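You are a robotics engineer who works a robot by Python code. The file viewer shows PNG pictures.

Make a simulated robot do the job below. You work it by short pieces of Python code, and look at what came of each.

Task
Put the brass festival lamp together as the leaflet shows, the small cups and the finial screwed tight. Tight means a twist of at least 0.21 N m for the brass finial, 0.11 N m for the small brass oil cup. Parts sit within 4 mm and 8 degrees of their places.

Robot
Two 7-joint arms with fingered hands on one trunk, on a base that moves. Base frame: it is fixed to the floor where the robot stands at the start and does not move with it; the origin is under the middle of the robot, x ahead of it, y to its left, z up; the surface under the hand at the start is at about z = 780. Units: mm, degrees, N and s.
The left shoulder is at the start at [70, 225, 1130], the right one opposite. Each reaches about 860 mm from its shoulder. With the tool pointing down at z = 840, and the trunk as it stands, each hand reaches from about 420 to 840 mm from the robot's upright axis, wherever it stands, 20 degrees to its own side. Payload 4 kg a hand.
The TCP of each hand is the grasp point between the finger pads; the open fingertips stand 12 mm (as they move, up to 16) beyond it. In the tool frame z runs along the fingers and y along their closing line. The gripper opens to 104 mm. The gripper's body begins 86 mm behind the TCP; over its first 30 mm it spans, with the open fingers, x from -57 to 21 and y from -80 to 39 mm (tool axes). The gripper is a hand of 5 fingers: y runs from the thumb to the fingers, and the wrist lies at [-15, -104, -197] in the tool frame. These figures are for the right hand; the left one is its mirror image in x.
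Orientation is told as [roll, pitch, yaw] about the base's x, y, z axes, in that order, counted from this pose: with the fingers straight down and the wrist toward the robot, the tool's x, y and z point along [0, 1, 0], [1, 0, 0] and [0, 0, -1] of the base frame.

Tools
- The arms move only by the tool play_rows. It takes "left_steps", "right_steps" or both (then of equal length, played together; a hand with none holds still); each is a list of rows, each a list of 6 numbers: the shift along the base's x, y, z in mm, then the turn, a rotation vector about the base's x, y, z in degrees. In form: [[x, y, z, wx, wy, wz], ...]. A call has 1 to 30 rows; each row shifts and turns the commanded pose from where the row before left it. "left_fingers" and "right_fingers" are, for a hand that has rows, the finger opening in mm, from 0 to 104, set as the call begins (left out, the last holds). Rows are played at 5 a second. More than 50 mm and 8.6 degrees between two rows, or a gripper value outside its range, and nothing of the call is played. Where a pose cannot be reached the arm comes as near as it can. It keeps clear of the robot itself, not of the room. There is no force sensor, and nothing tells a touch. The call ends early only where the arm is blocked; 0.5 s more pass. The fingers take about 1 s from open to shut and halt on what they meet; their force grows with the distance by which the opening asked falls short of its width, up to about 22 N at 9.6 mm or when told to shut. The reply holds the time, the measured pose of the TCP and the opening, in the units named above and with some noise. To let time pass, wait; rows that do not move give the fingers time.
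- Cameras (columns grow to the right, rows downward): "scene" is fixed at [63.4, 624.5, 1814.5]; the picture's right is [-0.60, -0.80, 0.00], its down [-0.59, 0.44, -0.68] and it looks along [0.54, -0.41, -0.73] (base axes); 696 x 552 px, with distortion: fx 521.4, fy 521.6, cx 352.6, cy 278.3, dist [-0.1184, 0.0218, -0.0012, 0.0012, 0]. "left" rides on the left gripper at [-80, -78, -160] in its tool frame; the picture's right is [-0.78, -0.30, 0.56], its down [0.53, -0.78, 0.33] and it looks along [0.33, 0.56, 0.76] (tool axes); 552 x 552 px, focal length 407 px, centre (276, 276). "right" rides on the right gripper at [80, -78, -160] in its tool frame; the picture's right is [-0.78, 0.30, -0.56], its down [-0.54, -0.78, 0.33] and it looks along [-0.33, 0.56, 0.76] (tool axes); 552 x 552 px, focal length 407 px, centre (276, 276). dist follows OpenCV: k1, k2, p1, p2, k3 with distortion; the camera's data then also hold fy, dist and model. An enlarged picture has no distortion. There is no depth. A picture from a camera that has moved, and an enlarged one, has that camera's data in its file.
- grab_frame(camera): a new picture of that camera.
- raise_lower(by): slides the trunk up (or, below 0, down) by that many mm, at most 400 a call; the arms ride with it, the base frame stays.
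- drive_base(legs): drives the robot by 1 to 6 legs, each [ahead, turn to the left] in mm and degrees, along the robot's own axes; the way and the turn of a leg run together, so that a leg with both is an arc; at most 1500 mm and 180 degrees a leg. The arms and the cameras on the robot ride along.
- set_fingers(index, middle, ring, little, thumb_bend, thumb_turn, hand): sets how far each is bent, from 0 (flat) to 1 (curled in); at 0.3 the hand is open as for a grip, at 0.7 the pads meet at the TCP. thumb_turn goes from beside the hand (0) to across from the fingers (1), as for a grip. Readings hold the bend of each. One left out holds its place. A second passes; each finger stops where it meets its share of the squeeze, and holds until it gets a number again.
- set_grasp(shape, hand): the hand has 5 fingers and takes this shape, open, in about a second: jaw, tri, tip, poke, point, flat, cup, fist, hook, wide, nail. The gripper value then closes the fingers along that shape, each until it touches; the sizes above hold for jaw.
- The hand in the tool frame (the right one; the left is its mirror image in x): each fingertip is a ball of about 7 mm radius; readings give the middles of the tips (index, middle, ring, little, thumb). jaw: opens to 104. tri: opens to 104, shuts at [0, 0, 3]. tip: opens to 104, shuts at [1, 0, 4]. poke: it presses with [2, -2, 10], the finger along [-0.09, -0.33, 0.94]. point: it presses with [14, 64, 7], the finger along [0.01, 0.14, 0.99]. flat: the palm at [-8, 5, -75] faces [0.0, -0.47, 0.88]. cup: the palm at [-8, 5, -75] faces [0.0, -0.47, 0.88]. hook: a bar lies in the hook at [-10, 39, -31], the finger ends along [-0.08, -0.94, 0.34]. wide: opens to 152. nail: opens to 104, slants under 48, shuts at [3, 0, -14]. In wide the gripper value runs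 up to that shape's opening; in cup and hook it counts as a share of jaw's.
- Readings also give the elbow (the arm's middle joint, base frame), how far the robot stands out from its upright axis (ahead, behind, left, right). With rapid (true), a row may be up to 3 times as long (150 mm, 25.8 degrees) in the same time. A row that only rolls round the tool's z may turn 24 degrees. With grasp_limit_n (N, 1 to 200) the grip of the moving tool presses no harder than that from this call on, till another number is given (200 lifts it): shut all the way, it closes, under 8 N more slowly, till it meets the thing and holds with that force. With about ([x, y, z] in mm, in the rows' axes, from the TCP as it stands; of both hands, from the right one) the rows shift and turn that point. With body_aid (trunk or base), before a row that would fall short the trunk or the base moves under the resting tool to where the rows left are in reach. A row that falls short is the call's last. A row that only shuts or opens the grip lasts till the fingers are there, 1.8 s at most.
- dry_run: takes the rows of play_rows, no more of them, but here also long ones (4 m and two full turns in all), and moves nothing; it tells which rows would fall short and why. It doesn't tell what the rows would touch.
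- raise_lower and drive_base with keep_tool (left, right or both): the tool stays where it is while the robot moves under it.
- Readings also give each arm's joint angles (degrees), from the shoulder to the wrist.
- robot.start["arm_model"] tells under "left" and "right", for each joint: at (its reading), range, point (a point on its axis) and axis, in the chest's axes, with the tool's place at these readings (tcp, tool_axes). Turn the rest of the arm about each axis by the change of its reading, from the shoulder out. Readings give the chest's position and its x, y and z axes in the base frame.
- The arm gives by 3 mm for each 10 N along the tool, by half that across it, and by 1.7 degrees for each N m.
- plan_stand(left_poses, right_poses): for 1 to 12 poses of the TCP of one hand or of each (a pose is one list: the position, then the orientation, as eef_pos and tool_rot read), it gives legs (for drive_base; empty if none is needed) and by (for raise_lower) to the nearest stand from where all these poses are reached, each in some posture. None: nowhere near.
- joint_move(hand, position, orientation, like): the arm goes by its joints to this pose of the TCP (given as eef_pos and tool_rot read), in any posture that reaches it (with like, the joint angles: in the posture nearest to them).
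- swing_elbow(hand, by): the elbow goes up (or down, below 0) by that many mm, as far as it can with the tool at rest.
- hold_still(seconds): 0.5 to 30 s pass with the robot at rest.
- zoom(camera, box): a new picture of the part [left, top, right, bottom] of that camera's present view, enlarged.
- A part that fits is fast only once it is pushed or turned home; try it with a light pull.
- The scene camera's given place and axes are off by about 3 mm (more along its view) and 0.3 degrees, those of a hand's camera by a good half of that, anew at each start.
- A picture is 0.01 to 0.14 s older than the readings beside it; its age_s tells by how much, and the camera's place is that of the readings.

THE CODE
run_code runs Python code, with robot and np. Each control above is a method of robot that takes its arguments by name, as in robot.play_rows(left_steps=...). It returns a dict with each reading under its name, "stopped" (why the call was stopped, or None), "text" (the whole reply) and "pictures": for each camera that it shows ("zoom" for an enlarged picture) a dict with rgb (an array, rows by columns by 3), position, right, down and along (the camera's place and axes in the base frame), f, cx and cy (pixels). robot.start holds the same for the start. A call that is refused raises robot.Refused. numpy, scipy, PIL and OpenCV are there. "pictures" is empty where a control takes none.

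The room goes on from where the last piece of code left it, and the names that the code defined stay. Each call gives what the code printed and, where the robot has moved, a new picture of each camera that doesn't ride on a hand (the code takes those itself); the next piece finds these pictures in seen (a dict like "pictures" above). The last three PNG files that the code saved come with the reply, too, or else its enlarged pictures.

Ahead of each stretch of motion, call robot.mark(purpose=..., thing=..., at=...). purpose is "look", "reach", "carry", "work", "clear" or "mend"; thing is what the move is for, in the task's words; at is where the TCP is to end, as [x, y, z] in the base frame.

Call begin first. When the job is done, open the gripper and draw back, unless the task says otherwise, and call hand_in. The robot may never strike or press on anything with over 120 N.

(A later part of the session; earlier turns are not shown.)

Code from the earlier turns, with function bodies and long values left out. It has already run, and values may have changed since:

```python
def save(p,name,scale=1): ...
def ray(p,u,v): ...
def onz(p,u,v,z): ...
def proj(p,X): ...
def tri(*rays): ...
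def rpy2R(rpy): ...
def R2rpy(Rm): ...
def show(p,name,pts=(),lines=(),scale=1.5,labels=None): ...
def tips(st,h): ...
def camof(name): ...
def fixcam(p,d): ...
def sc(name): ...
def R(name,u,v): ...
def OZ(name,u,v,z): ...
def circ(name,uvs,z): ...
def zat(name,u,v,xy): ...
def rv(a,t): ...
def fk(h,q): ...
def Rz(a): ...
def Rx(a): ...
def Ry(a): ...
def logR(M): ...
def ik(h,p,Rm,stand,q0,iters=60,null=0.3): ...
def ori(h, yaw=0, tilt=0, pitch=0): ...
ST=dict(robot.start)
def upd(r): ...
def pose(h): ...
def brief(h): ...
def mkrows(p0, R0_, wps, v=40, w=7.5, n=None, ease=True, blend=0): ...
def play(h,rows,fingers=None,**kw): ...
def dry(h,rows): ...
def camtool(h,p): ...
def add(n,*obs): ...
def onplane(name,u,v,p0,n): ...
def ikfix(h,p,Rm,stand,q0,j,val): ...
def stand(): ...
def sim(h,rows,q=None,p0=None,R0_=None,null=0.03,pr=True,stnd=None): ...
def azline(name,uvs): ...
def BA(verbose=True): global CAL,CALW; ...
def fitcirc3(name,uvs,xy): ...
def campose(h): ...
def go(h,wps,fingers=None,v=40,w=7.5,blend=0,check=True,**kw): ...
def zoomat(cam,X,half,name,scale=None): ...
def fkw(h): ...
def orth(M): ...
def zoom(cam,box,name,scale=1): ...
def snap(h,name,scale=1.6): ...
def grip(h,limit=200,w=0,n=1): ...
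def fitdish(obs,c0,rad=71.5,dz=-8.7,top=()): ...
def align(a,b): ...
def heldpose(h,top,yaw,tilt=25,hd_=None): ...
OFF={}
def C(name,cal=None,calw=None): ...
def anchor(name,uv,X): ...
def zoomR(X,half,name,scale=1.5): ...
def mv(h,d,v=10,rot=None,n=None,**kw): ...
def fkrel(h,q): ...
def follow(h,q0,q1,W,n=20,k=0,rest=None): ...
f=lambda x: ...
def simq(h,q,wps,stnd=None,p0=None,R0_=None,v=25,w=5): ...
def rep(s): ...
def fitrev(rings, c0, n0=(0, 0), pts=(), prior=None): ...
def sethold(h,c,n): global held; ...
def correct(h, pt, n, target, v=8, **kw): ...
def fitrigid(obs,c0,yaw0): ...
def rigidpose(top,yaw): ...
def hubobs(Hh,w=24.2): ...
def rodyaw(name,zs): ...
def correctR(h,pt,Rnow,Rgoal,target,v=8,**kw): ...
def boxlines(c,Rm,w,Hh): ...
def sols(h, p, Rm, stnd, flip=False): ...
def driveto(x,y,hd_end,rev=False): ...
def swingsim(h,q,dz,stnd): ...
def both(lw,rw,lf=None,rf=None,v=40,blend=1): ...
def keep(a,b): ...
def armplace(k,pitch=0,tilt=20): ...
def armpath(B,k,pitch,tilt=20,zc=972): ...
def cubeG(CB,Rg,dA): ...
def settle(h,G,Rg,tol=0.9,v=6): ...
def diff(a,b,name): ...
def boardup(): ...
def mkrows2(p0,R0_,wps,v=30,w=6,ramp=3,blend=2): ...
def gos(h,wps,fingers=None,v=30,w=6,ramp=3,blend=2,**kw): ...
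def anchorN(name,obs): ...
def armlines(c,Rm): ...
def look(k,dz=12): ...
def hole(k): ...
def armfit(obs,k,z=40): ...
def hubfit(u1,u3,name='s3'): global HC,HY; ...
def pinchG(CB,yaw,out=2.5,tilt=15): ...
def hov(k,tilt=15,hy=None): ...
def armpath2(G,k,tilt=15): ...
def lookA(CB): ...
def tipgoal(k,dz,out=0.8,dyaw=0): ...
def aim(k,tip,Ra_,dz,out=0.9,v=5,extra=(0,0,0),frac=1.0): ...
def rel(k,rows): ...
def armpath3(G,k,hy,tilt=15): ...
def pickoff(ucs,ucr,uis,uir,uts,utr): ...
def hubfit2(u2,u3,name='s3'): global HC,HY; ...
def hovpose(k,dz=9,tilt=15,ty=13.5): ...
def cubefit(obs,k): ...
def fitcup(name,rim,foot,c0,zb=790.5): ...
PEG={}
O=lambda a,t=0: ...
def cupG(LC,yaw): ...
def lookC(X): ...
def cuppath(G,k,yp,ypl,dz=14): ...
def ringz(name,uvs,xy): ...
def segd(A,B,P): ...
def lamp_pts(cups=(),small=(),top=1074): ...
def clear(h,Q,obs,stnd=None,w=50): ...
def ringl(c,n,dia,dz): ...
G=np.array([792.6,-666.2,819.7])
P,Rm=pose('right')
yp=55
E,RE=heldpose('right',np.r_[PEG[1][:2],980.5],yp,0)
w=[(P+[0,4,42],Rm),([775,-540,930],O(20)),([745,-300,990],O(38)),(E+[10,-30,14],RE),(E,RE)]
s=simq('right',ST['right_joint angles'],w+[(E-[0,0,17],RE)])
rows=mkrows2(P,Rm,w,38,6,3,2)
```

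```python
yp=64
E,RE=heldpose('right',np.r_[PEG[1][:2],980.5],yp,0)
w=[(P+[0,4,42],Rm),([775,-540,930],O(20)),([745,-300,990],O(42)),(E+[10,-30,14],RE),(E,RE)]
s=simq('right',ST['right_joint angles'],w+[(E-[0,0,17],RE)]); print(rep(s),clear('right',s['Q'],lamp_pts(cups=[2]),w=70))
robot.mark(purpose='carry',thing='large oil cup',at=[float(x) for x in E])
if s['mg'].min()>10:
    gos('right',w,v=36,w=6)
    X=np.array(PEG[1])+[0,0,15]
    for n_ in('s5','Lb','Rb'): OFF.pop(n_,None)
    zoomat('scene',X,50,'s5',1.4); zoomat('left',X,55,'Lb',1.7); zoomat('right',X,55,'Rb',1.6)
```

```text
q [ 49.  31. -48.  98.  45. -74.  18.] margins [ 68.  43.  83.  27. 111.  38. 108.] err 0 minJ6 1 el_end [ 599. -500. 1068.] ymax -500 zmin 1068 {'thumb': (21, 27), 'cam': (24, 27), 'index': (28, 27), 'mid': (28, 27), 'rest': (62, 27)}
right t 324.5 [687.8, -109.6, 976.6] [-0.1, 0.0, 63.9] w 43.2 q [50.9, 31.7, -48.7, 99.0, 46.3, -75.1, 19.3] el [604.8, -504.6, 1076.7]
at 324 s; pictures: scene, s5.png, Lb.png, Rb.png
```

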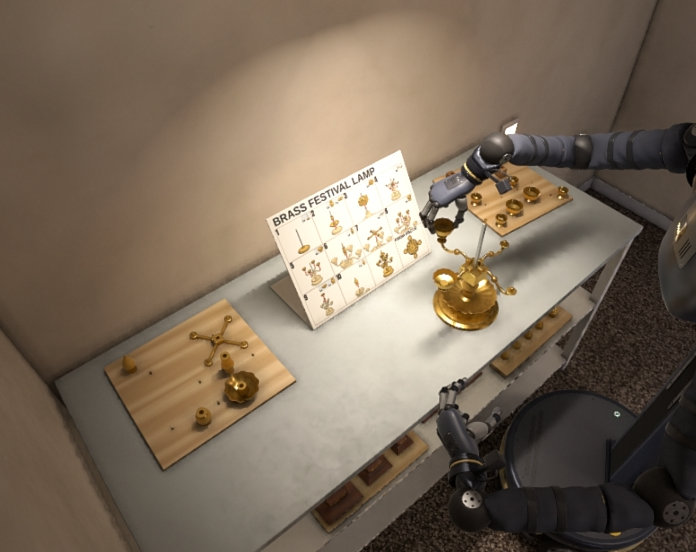

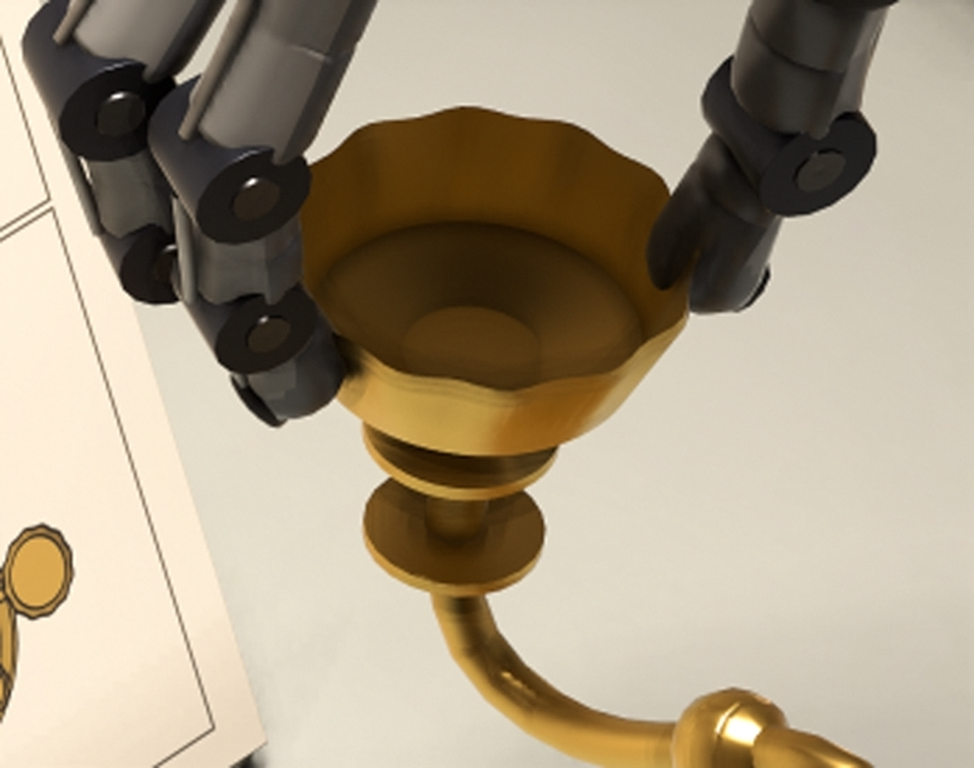

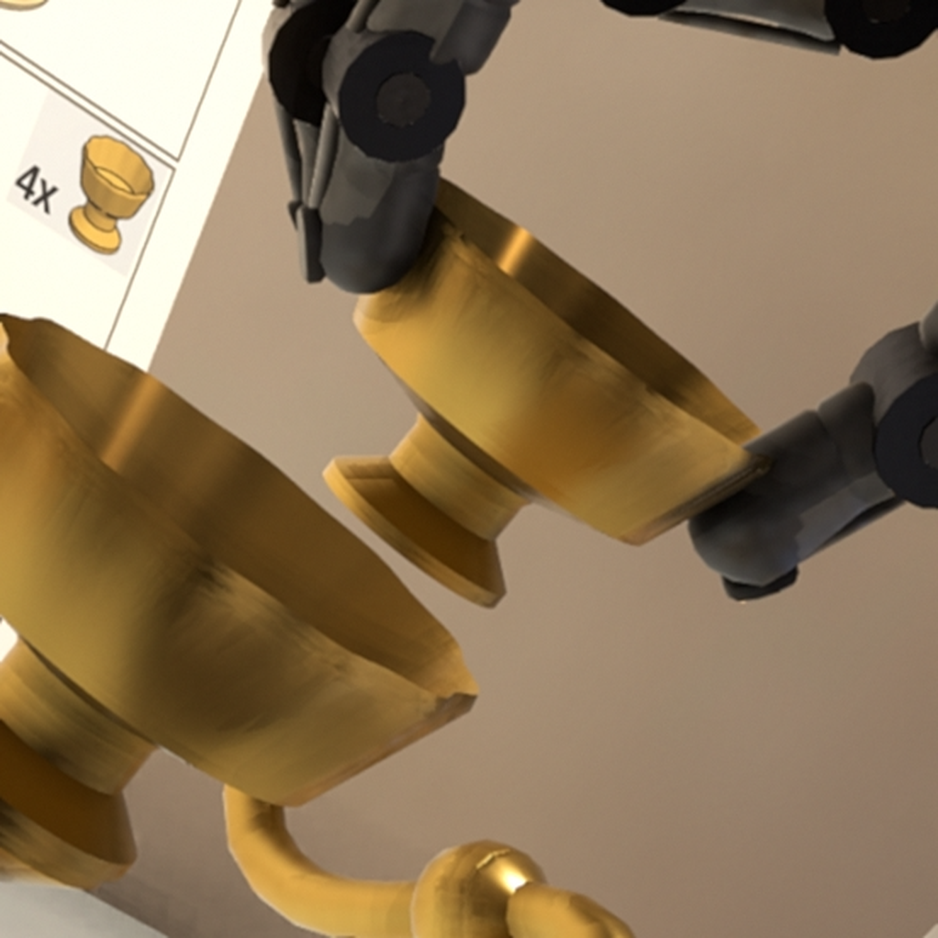

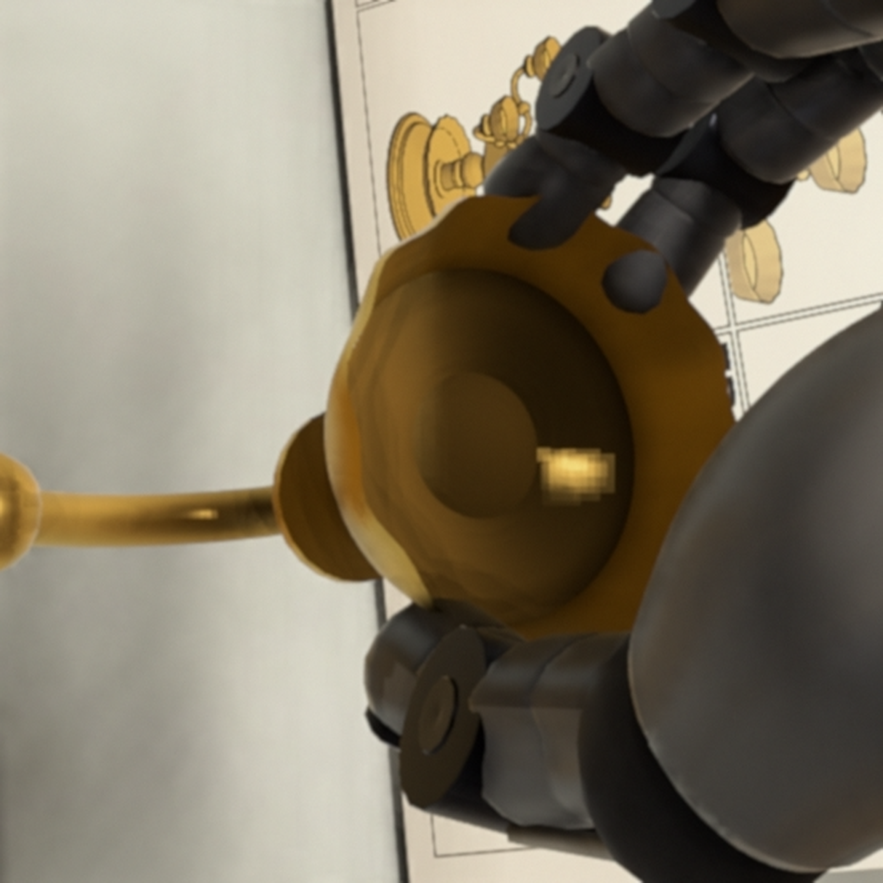

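```python
OFF['s5']=np.array([0,-0.3,0.2]); OFF['Lb']=np.array([1.6,1,3.4])
D=circ('s5',[(363,527),(386,480),(530,495),(546,530),(520,572),(455,586),(390,568)],933.7); print(D)
Dr=circ('Rb',[(322,415),(290,441),(274,492),(285,540),(318,572),(355,581)],933.7); print(Dr)
OFF['Rb']=D[0]-Dr[0]
c,n=fitrev([('s5',[(322,280),(375,236),(465,221),(570,245),(640,320)],42.2,-14.4),('s5',[(404,345),(470,306),(540,350)],17.9,-18.4),
 ('s5',[(363,435),(390,477),(465,501),(530,484),(558,452)],26.1,-32.1),
 ('Rb',[(378,305),(465,268),(570,306),(634,445),(605,555),(545,615)],42.2,-14.4),('Rb',[(420,440),(475,372),(539,447),(485,519)],17.9,-18.4)],[685,-110,981],pts=[('Lb',(408,542),-32.1),('Lb',(603,322),0)])
print('foot',c-32.1*n)
```

```text
(array([ 684.05, -109.4 ,  933.7 ]), np.float64(24.1), array([-0. , -0.2,  0.2,  0.1, -0.1, -0.3,  0.4]))
(array([ 684.44, -113.67,  933.7 ]), np.float64(22.7), array([ 0. , -0. , -0.1,  0.1, -0. , -0. ]))
top [ 683.87 -109.56  983.38] axis [-0.02 -0.05  1.  ] lean 2.9 res [-0.7 -0.1  0.  -0.3  0.2 -0.7  0.1  0.8 -0.1 -0.9 -0.7  0.1  0.1 -0.3 -0.5 -0.8 -0.5  0.3  0.3  2.1 -0.6 -0.9  0.6 -1.7 -2.1 -1.1 -1.1]
foot [ 684.37 -108.01  951.32]
at 324 s; pictures: none, as the robot has not moved
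```

```python
print('inner disc',tri(R('s5',472,348),R('Rb',479.5,445.5)))
print('foot',tri(R('s5',461,438),R('Lb',408,542)))
for z in (948,949,950,951): print(z,circ('s5',[(363,435),(390,477),(465,501),(530,484),(558,452)],z))
print('Lb ball',R('Lb',476,903)); print(tri(R('Lb',476,903),R('s5',730,735)))
c0=np.r_[D[0][:2],982.]; n0=np.array([0,0,1.])
for nm in ['Lb','s5','Rb']:
    show(C(nm),nm+'o',pts=[np.r_[D[0][:2],943]],lines=[ringl(c0,n0,54.3,0),ringl(c0,n0,26.1,-32.1),ringl(c0,n0,42.1,-17 if nm=='Lb' else -14.4),ringl(c0,n0,17.9,-18.4),ringl(D[0],n0,23.7,0)],scale=sc(nm))
```

```text
inner disc (array([ 685.13, -108.2 ,  965.32]), [0.31, 0.31])
foot (array([ 683.15, -108.16,  950.88]), [0.84, 0.84])
948 (array([ 686.17, -110.11,  948.  ]), np.float64(25.6), array([-0.1,  0.2,  0. , -0.2,  0.2]))
949 (array([ 685.45, -109.26,  949.  ]), np.float64(25.6), array([-0.1,  0.2,  0. , -0.2,  0.2]))
950 (array([ 684.73, -108.41,  950.  ]), np.float64(25.5), array([-0.1,  0.2,  0. , -0.2,  0.2]))
951 (array([ 684.01, -107.57,  951.  ]), np.float64(25.5), array([-0.1,  0.2,  0. , -0.2,  0.2]))
Lb ball (array([ 208.38,  251.98, 1036.9 ]), array([ 0.75, -0.64, -0.19]))
(array([ 635.42, -112.98,  930.77]), [0.06, 0.06])
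at 324 s; pictures: Lbo.png, s5o.png, Rbo.png
```

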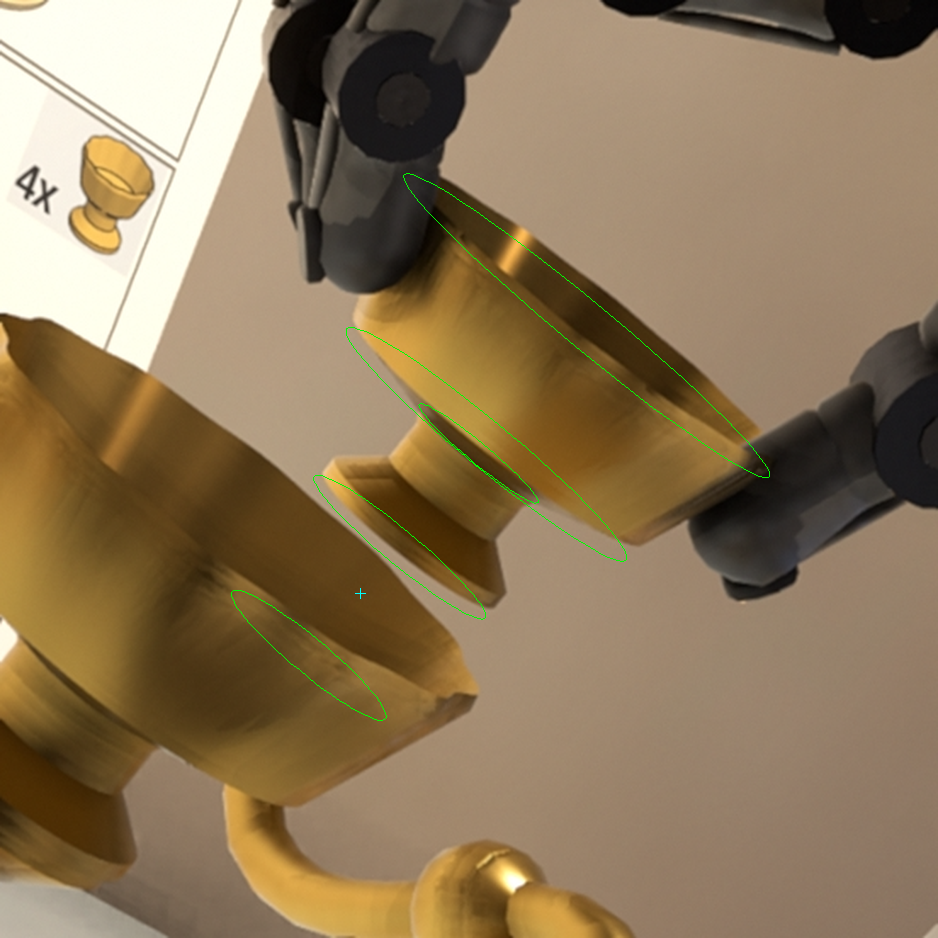

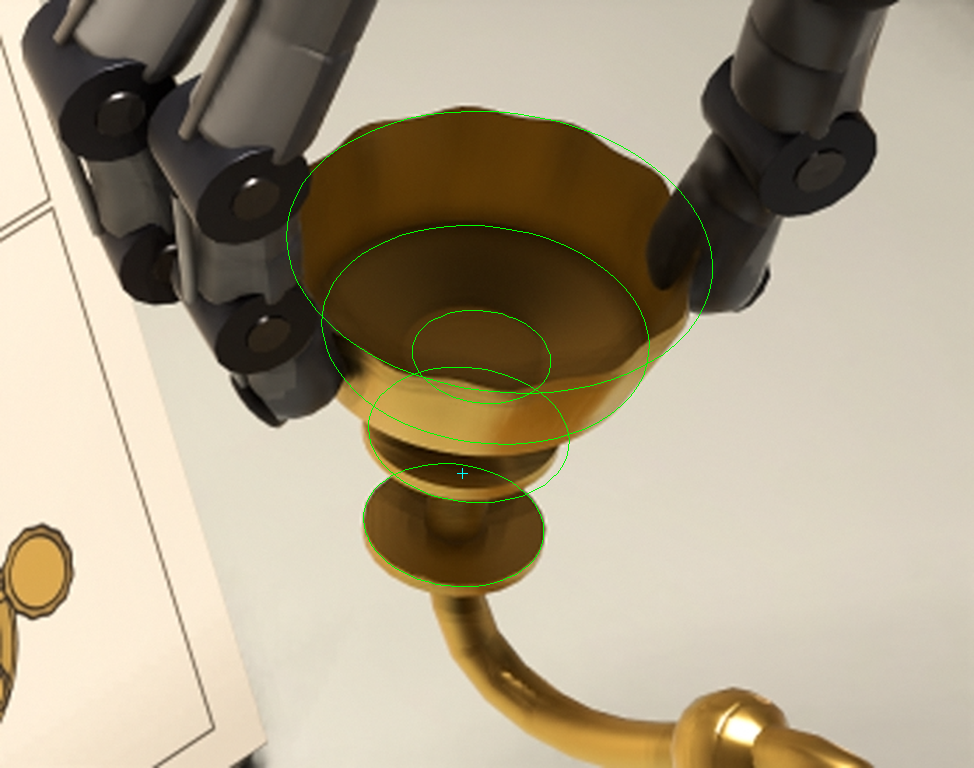

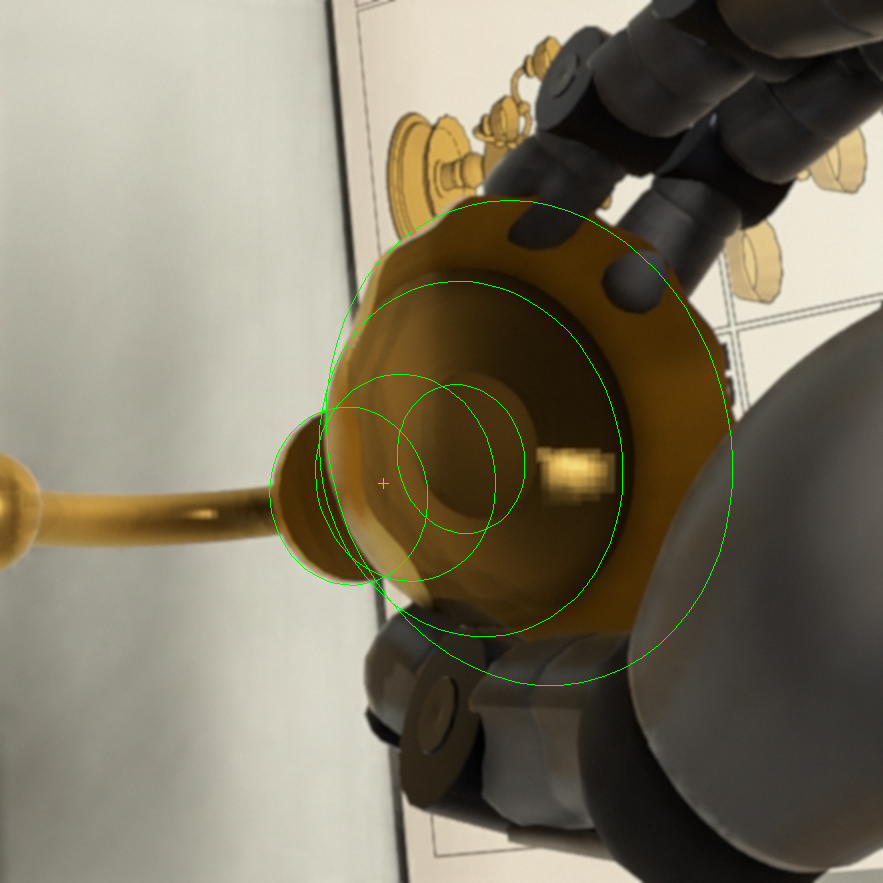

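```python
P,_=pose('right')
robot.mark(purpose='carry',thing='large oil cup',at=[float(P[0]-.4),float(P[1]-1.2),959.])
r=play('right',[[-0.3,-0.9,-3,0,0,0],[-0.1,-0.3,-4,0,0,0],[0,0,-3,0,0,0],[0,0,-3,0,0,0]]); brief('right')
X=np.array(PEG[1])+[0,0,8]
zoomat('scene',X,50,'s5',1.2); zoomat('left',X,50,'Lb',1.3)
```

```text
right t 325.6 [687.0, -109.1, 963.8] [-0.1, -0.1, 63.9] w 43.1 q [49.5, 31.8, -49.1, 98.8, 45.3, -73.6, 19.2] el [598.2, -502.8, 1073.8]
at 326 s; pictures: scene, s5.png, Lb.png
```

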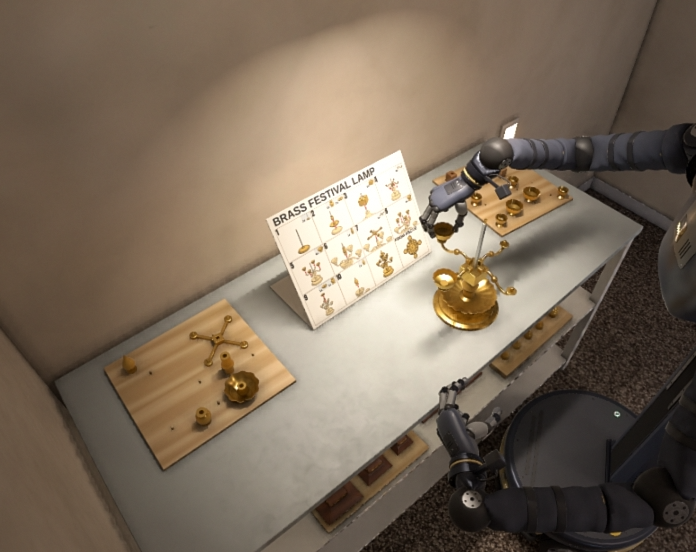

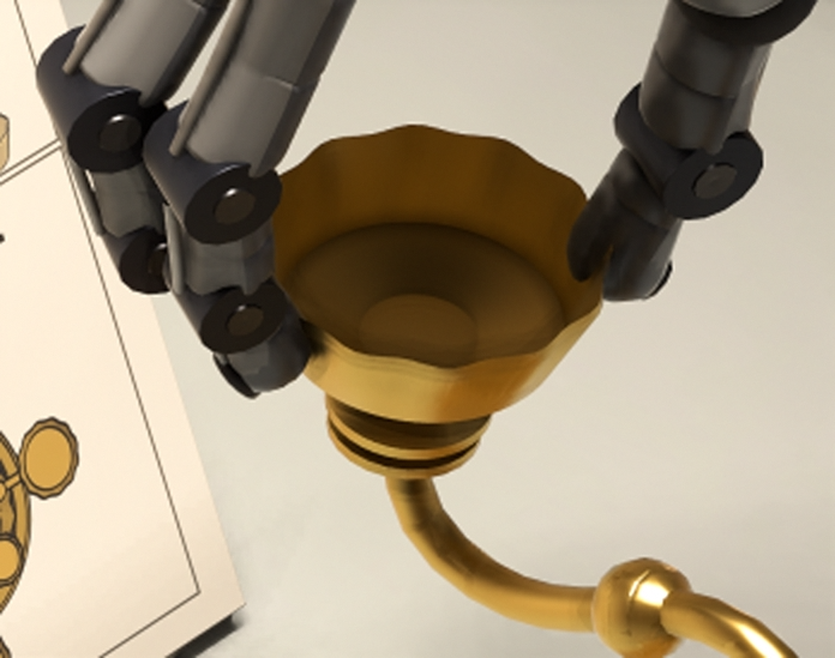

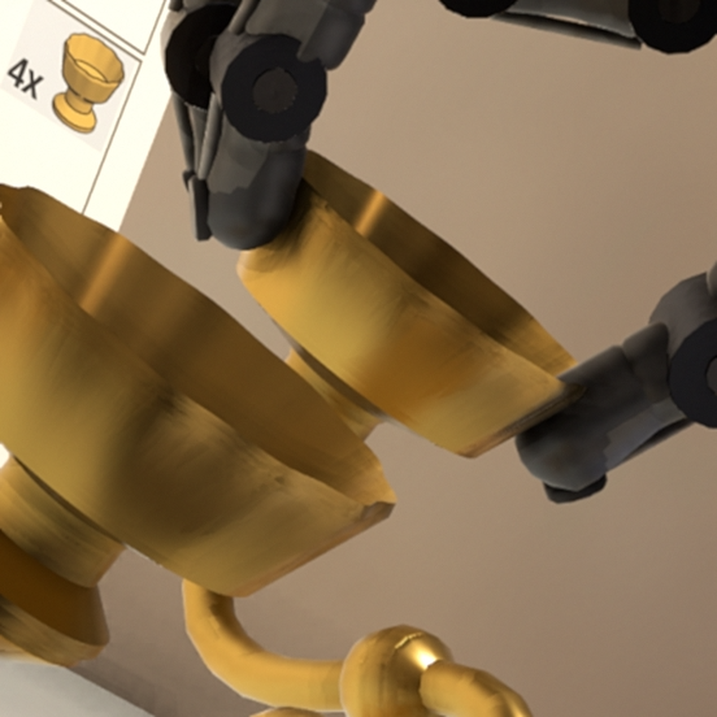

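```python
r=play('right',[[0,0,-3,0,0,0],[0,0,-2.5,0,0,0]]); brief('right')
zoomat('scene',X,50,'s5',1.2)
P,Rm=pose('right')
for yk in (20,35,45):
    G3=np.array([752.9,-576.8,822.6])+[0.6,-1.4,-2.9]
    w=[(P+[0,0,34],Rm),([725,-260,990],O(55)),(G3+[0,45,80],O(yk)),(G3+[0,0,28],O(yk))]
    s=simq('right',ST['right_joint angles'],w+[(G3,O(yk))]); print(yk,rep(s),clear('right',s['Q'],lamp_pts(cups=[2]),w=74))
    for yp in (70,85):
        E=np.r_[PEG[3][:2],977]
        w2=[(G3+[0,0,45],O(yk)),([690,-480,930],O(yk+5)),([580,-320,1005],O(yp-12)),([490,-210,1005],O(yp)),(E+[3,-20,14],O(yp)),(E,O(yp)),(E-[0,0,17],O(yp))]
        s2=simq('right',s['q'],w2); print('   ',yp,rep(s2),clear('right',s2['Q'],lamp_pts(cups=[2,1]),w=74))
```

```text
right t 326.3 [687.5, -109.9, 959.1] [-0.1, -0.2, 63.9] w 43.1 q [49.1, 31.8, -49.2, 98.6, 45.0, -73.0, 19.1] el [601.1, -501.8, 1070.3]
20 q [  9.  94. -60. 103.  12. -19.  91.] margins [ 70.  45.  87.  25. 109.  38.  81.] err 0 minJ6 18 el_end [ 516. -766. 1255.] ymax -500 zmin 1080 {'thumb': (22, 0), 'cam': (23, 0), 'index': (29, 0), 'mid': (30, 0), 'rest': (61, 0)}
    70 q [ 38.  23. -58. 129.  27. -92.  39.] margins [ 71.  42.  87.  -2. 112.  18.  81.] err 0 minJ6 18 el_end [ 552. -477. 1012.] ymax -472 zmin 1012 {'thumb': (24, 26), 'index': (27, 26), 'mid': (27, 26), 'rest': (29, 24), 'palm2': (44, 26)}
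    85 q [ 36.  24. -53. 127.  37. -87.  21.] margins [ 57.  42.  87.   2. 100.  24.  81.] err 0 minJ6 18 el_end [ 548. -487. 1007.] ymax -483 zmin 1007 {'thumb': (24, 28), 'index': (27, 28), 'mid': (27, 28), 'rest': (32, 25), 'palm2': (40, 27)}
35 q [ 15.  94. -65.  98.  36.  -5.  56.] margins [ 71.  44.  82.  27. 105.  38. 116.] err 0 minJ6 5 el_end [ 515. -767. 1255.] ymax -500 zmin 1080 {'thumb': (22, 0), 'cam': (23, 0), 'index': (29, 0), 'mid': (30, 0), 'rest': (61, 0)}
    70 q [ 44.  26. -64. 129.  30. -89.  44.] margins [ 75.  43.  82.  -2. 112.  21. 116.] err 0 minJ6 5 el_end [ 574. -479. 1035.] ymax -475 zmin 1035 {'thumb': (24, 26), 'index': (27, 26), 'mid': (27, 26), 'rest': (29, 24), 'palm2': (44, 26)}
    85 q [ 42.  27. -59. 127.  39. -83.  26.] margins [ 75.  43.  82.   2.  99.  28. 116.] err 0 minJ6 5 el_end [ 571. -492. 1031.] ymax -489 zmin 1031 {'thumb': (24, 26), 'index': (27, 26), 'mid': (27, 26), 'rest': (33, 23), 'palm2': (40, 25)}
45 q [ 27.  93. -75.  94. 137.  -7. -55.] margins [ 69.  44.  72.  28.  27.  38. 117.] err 0 minJ6 7 el_end [ 513. -768. 1250.] ymax -500 zmin 1080 {'thumb': (22, 0), 'cam': (23, 0), 'index': (29, 0), 'mid': (30, 0), 'rest': (61, 0)}
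    70 q [-42. 200.  24. 129. 178.  31.  -4.] margins [ 24. -53.  72.  -2. -14.  81. 117.] err 0 minJ6 2 el_end [ 437. -274. 1464.] ymax -274 zmin 1268 {'thumb': (24, 26), 'index': (27, 26), 'mid': (27, 26), 'rest': (29, 24), 'palm2': (44, 26)}
    85 q [-45. 193.  22. 127. 159.  28.  -7.] margins [ 21. -46.  72.   2.   5.  87. 117.] err 0 minJ6 2 el_end [ 474. -294. 1460.] ymax -294 zmin 1268 {'thumb': (24, 26), 'index': (27, 26), 'mid': (27, 26), 'rest': (33, 23), 'palm2': (40, 25)}
at 326 s; pictures: scene, s5.png
```

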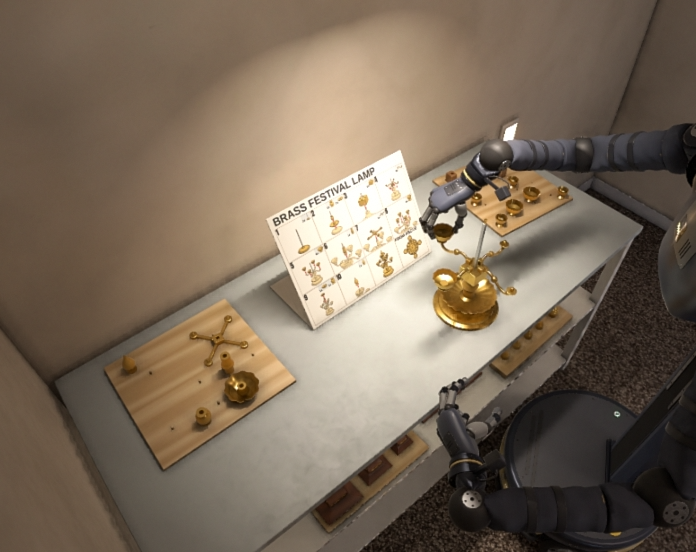

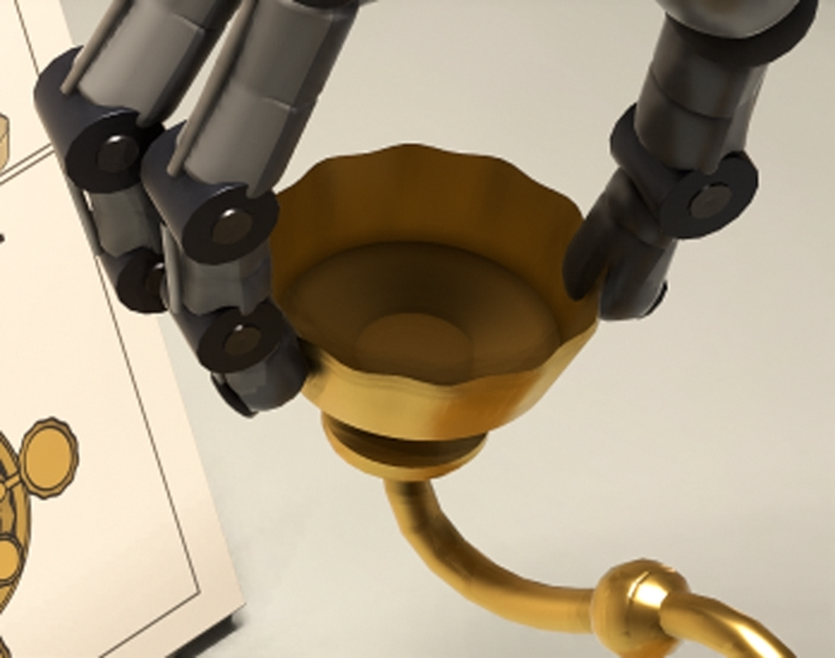

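```python
yk=18
w=[(P+[0,0,34],Rm),([730,-260,990],O(48)),(G3+[0,45,80],O(yk)),(G3+[0,0,28],O(yk))]
robot.mark(purpose='clear',thing='large oil cup',at=[float(x) for x in P+[0,0,34]])
play('right',[[0]*6],fingers=74)
robot.mark(purpose='reach',thing='large oil cup',at=[float(x) for x in G3])
gos('right',w,v=40,w=6)
for n_ in('s5','Lb','Rb'): OFF.pop(n_,None)
zoomat('right',G3,62,'Rb',1.6); zoomat('scene',np.array([620,-80,950.]),130,'s5',1.2)
E=np.r_[PEG[3][:2],977]
for yp in (85,95):
  for mid in ([590,-290,998],[610,-260,998]):
    w2=[(G3,O(yk)),(G3+[0,0,45],O(yk)),([710,-450,945],O(35)),(mid,O(yp-15)),([510,-190,998],O(yp)),(E+[8,-14,14],O(yp)),(E,O(yp)),(E-[0,0,17],O(yp))]
    s2=simq('right',ST['right_joint angles'],w2); print('   ',yp,mid,rep(s2),clear('right',s2['Q'],lamp_pts(cups=[2,1]),w=74))
```

```text
right t 331.7 [753.6, -577.6, 845.9] [0.1, 0.4, 18.3] w 72.9 q [6.5, 98.0, -55.4, 106.6, 18.1, -20.0, 89.6] el [513.8, -765.4, 1280.2]
    85 [590, -290, 998] q [-73. 157.  53. 126.  40. -40.  80.] margins [ -7. -10.  89.   7. 112.  72.  79.] err 1 minJ6 20 el_end [ 636. -426. 1329.] ymax -426 zmin 1256 {'rest': (16, 24), 'thumb': (24, 27), 'index': (27, 27), 'mid': (27, 27), 'palm2': (34, 25)}
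    85 [610, -260, 998] q [ 38.  25. -55. 126.  38. -85.  23.] margins [ 53.  43.  89.  10. 107.  26.  79.] err 1 minJ6 20 el_end [ 558. -489. 1016.] ymax -484 zmin 1016 {'rest': (16, 25), 'thumb': (24, 28), 'index': (27, 28), 'mid': (27, 28), 'palm2': (34, 26)}
    95 [590, -290, 998] q [-74. 154.  54. 124.  47. -32.  63.] margins [ -8.  -7.  89.  10. 102.  81.  79.] err 0 minJ6 20 el_end [ 641. -440. 1322.] ymax -440 zmin 1257 {'rest': (18, 24), 'thumb': (24, 28), 'index': (27, 28), 'mid': (27, 28), 'palm2': (31, 26)}
    95 [610, -260, 998] q [-74. 154.  53. 124.  47. -32.  64.] margins [-8. -7. 89. 12. 99. 79. 79.] err 1 minJ6 17 el_end [ 640. -438. 1324.] ymax -438 zmin 1257 {'rest': (18, 24), 'thumb': (24, 28), 'index': (27, 28), 'mid': (27, 28), 'palm2': (31, 26)}
at 332 s; pictures: scene, Rb.png, s5.png
```

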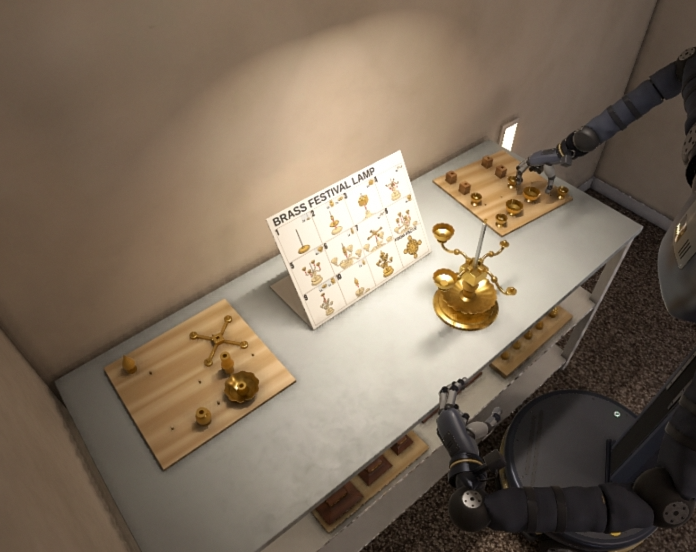

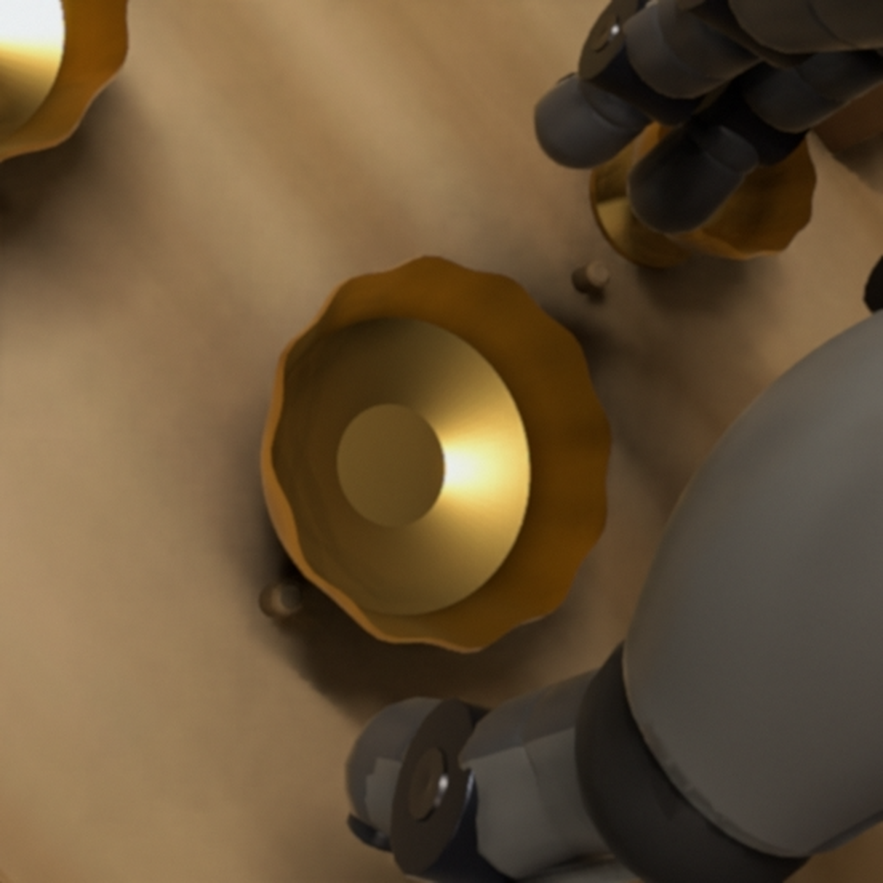

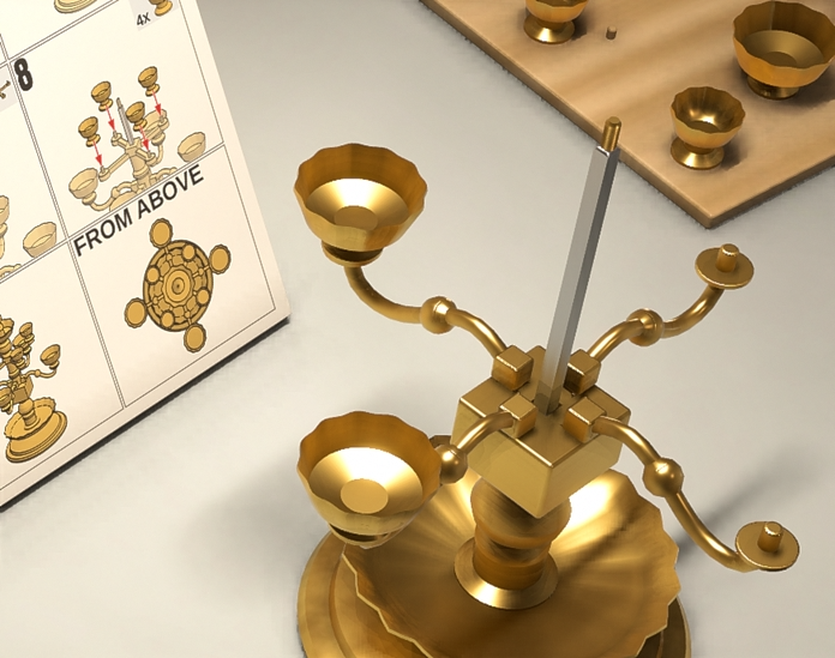

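```python
print(circ('Rb',[(337,465),(390,403),(445,468),(392,527)],822.6-18.4))
for yp in (80,88):
  for a,b in (([735,-420,950],[650,-285,998]),([730,-400,955],[630,-265,998])):
    w2=[(G3,O(yk)),(G3+[0,0,45],O(yk)),(a,O(20)),(b,O(48)),([560,-225,998],O(yp-8)),([500,-185,998],O(yp)),(E+[6,-14,14],O(yp)),(E,O(yp)),(E-[0,0,17],O(yp))]
    s2=simq('right',ST['right_joint angles'],w2); print('   ',yp,b,rep(s2),clear('right',s2['Q'],lamp_pts(cups=[2,1]),w=74), s2['Q'][:,1].max())
```

```text
(array([ 751.98, -577.11,  804.2 ]), np.float64(18.1), array([-0.1,  0.1, -0.1,  0.1]))
    80 [650, -285, 998] q [ 41.  26. -60. 127.  35. -85.  31.] margins [ 71.  46.  87.   8. 113.  26.  79.] err 0 minJ6 20 el_end [ 569. -488. 1028.] ymax -483 zmin 1028 {'rest': (20, 26), 'thumb': (24, 29), 'index': (27, 29), 'mid': (27, 29), 'index2': (34, 23)} 100.89778331755382
    80 [630, -265, 998] q [ 42.  26. -60. 127.  35. -85.  32.] margins [ 71.  46.  87.   8. 113.  26.  79.] err 0 minJ6 20 el_end [ 571. -488. 1029.] ymax -484 zmin 1029 {'rest': (20, 27), 'thumb': (24, 30), 'index': (27, 30), 'mid': (27, 30), 'index2': (34, 24)} 100.869230137603
    88 [650, -285, 998] q [ 42.  27. -59. 126.  41. -82.  23.] margins [ 71.  46.  88.  10. 107.  30.  79.] err 0 minJ6 20 el_end [ 574. -493. 1033.] ymax -490 zmin 1033 {'rest': (21, 27), 'thumb': (24, 30), 'index': (27, 30), 'mid': (27, 30), 'palm2': (36, 28)} 100.87720713924209
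    88 [630, -265, 998] q [ 42.  27. -59. 126.  41. -81.  23.] margins [ 72.  46.  88.  10. 107.  31.  79.] err 0 minJ6 20 el_end [ 575. -494. 1034.] ymax -491 zmin 1034 {'rest': (21, 28), 'thumb': (24, 31), 'index': (27, 31), 'mid': (27, 31), 'palm2': (36, 29)} 100.86624243089699
at 332 s; pictures: none, as the robot has not moved
```

```python
G=np.array([753.0,-576.8,820.0])
robot.mark(purpose='reach',thing='large oil cup',at=[float(x) for x in G])
r=go('right',[(G,O(yk))],v=10)
P,Rm=pose('right')
if np.linalg.norm(P-G)<3:
    grip('right',12)
    if 42<ST['right_width']<49:
        P,Rm=pose('right'); sethold('right',np.array([752.0,-577.1,823.6]),np.array([0,0,1.]))
        yp=88; E,RE=heldpose('right',np.r_[PEG[3][:2],980.5],yp,0); E=E+[0.7,0,0]
        w2=[(P+[0,0,45],Rm),([735,-420,950],O(20)),([650,-285,998],O(48)),([560,-228,998],O(yp-8)),([500,-187,998],O(yp)),(E+[6,-14,14],RE),(E,RE)]
        s2=simq('right',ST['right_joint angles'],w2); print(rep(s2))
        if s2['mg'].min()>6:
            robot.mark(purpose='carry',thing='large oil cup',at=[float(x) for x in E])
            gos('right',w2,v=36,w=6)
            X=np.array(PEG[3])+[0,0,15]
            for n_ in('s5','Lb','Rb'): OFF.pop(n_,None)
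            zoomat('scene',X,50,'s5',1.4); zoomat('left',X,55,'Lb',1.7); zoomat('right',X,55,'Rb',1.6)
```

```text
right t 332.9 [752.6, -578.4, 822.7] [-0.1, -0.2, 17.9] w 72.9 q [7.8, 94.2, -58.0, 104.4, 11.1, -21.1, 94.4] el [515.9, -766.2, 1254.8]
at 333 s; pictures: scene
```

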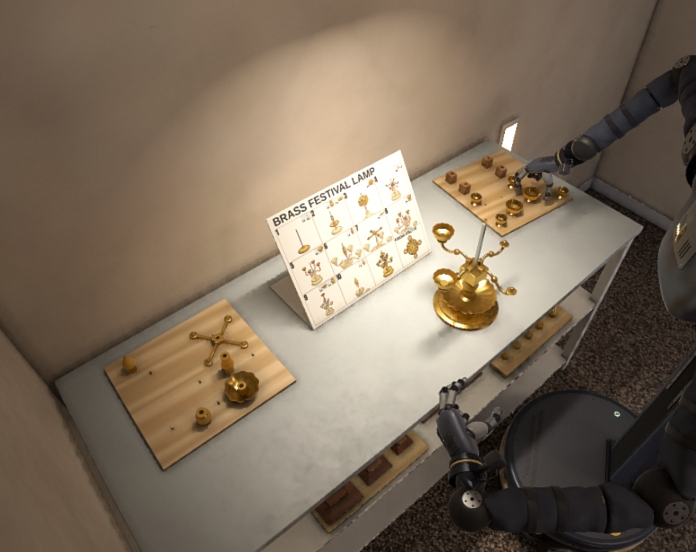

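```python
r=play('right',[[0.3,1.2,-2.4,0,0,0]]); brief('right')
grip('right',12)
if 42<ST['right_width']<49:
    P,Rm=pose('right'); sethold('right',np.array([752.0,-577.1,823.6]),np.array([0,0,1.]))
    yp=88; E,RE=heldpose('right',np.r_[PEG[3][:2],980.5],yp,0); E=E+[0.7,0,0]
    w2=[(P+[0,0,45],Rm),([735,-420,950],O(20)),([650,-285,998],O(48)),([560,-228,998],O(yp-8)),([500,-187,998],O(yp)),(E+[6,-14,14],RE),(E,RE)]
    s2=simq('right',ST['right_joint angles'],w2); print(rep(s2))
    if s2['mg'].min()>6:
        robot.mark(purpose='carry',thing='large oil cup',at=[float(x) for x in E])
        gos('right',w2,v=36,w=6)
        X=np.array(PEG[3])+[0,0,15]
        for n_ in('s5','Lb','Rb'): OFF.pop(n_,None)
        zoomat('scene',X,50,'s5',1.4); zoomat('left',X,55,'Lb',1.7); zoomat('right',X,55,'Rb',1.6)
```

```text
right t 333.4 [753.8, -575.8, 819.9] [-0.1, -0.3, 17.7] w 72.9 q [7.8, 93.7, -57.9, 104.3, 11.1, -21.4, 94.2] el [513.7, -765.9, 1252.7]
right t 335.5 [753.6, -575.8, 819.8] [-0.1, -0.3, 17.7] w 43.4 q [7.8, 93.7, -57.9, 104.3, 11.0, -21.4, 94.2] el [513.7, -765.9, 1252.7]
[[8.9, 26.5, 3.5], [-9.4, 27.6, 4.0], [-25.6, -6.7, -60.0], [-36.0, -7.9, -66.5], [0.5, -30.4, 2.1]] [0.54, 0.54, 0.98, 1.0, 0.51, 1.0]
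in tool {'c': array([-0.76, -1.9 , -3.81]), 'n': array([-0.  ,  0.01, -1.  ])} angle to tool axis 0.3
q [ 44.  27. -58. 127.  43. -84.  24.] margins [ 72.  46.  89.   9. 107.  30.  78.] err 0 minJ6 21 el_end [ 579. -486. 1039.] ymax -486 zmin 1039
right t 340.8 [466.7, -119.6, 978.4] [-0.1, -0.3, 88.1] w 41.6 q [44.3, 27.2, -58.1, 127.0, 43.2, -83.2, 23.8] el [579.4, -487.6, 1043.8]
at 341 s; pictures: scene, s5.png, Lb.png, Rb.png
```

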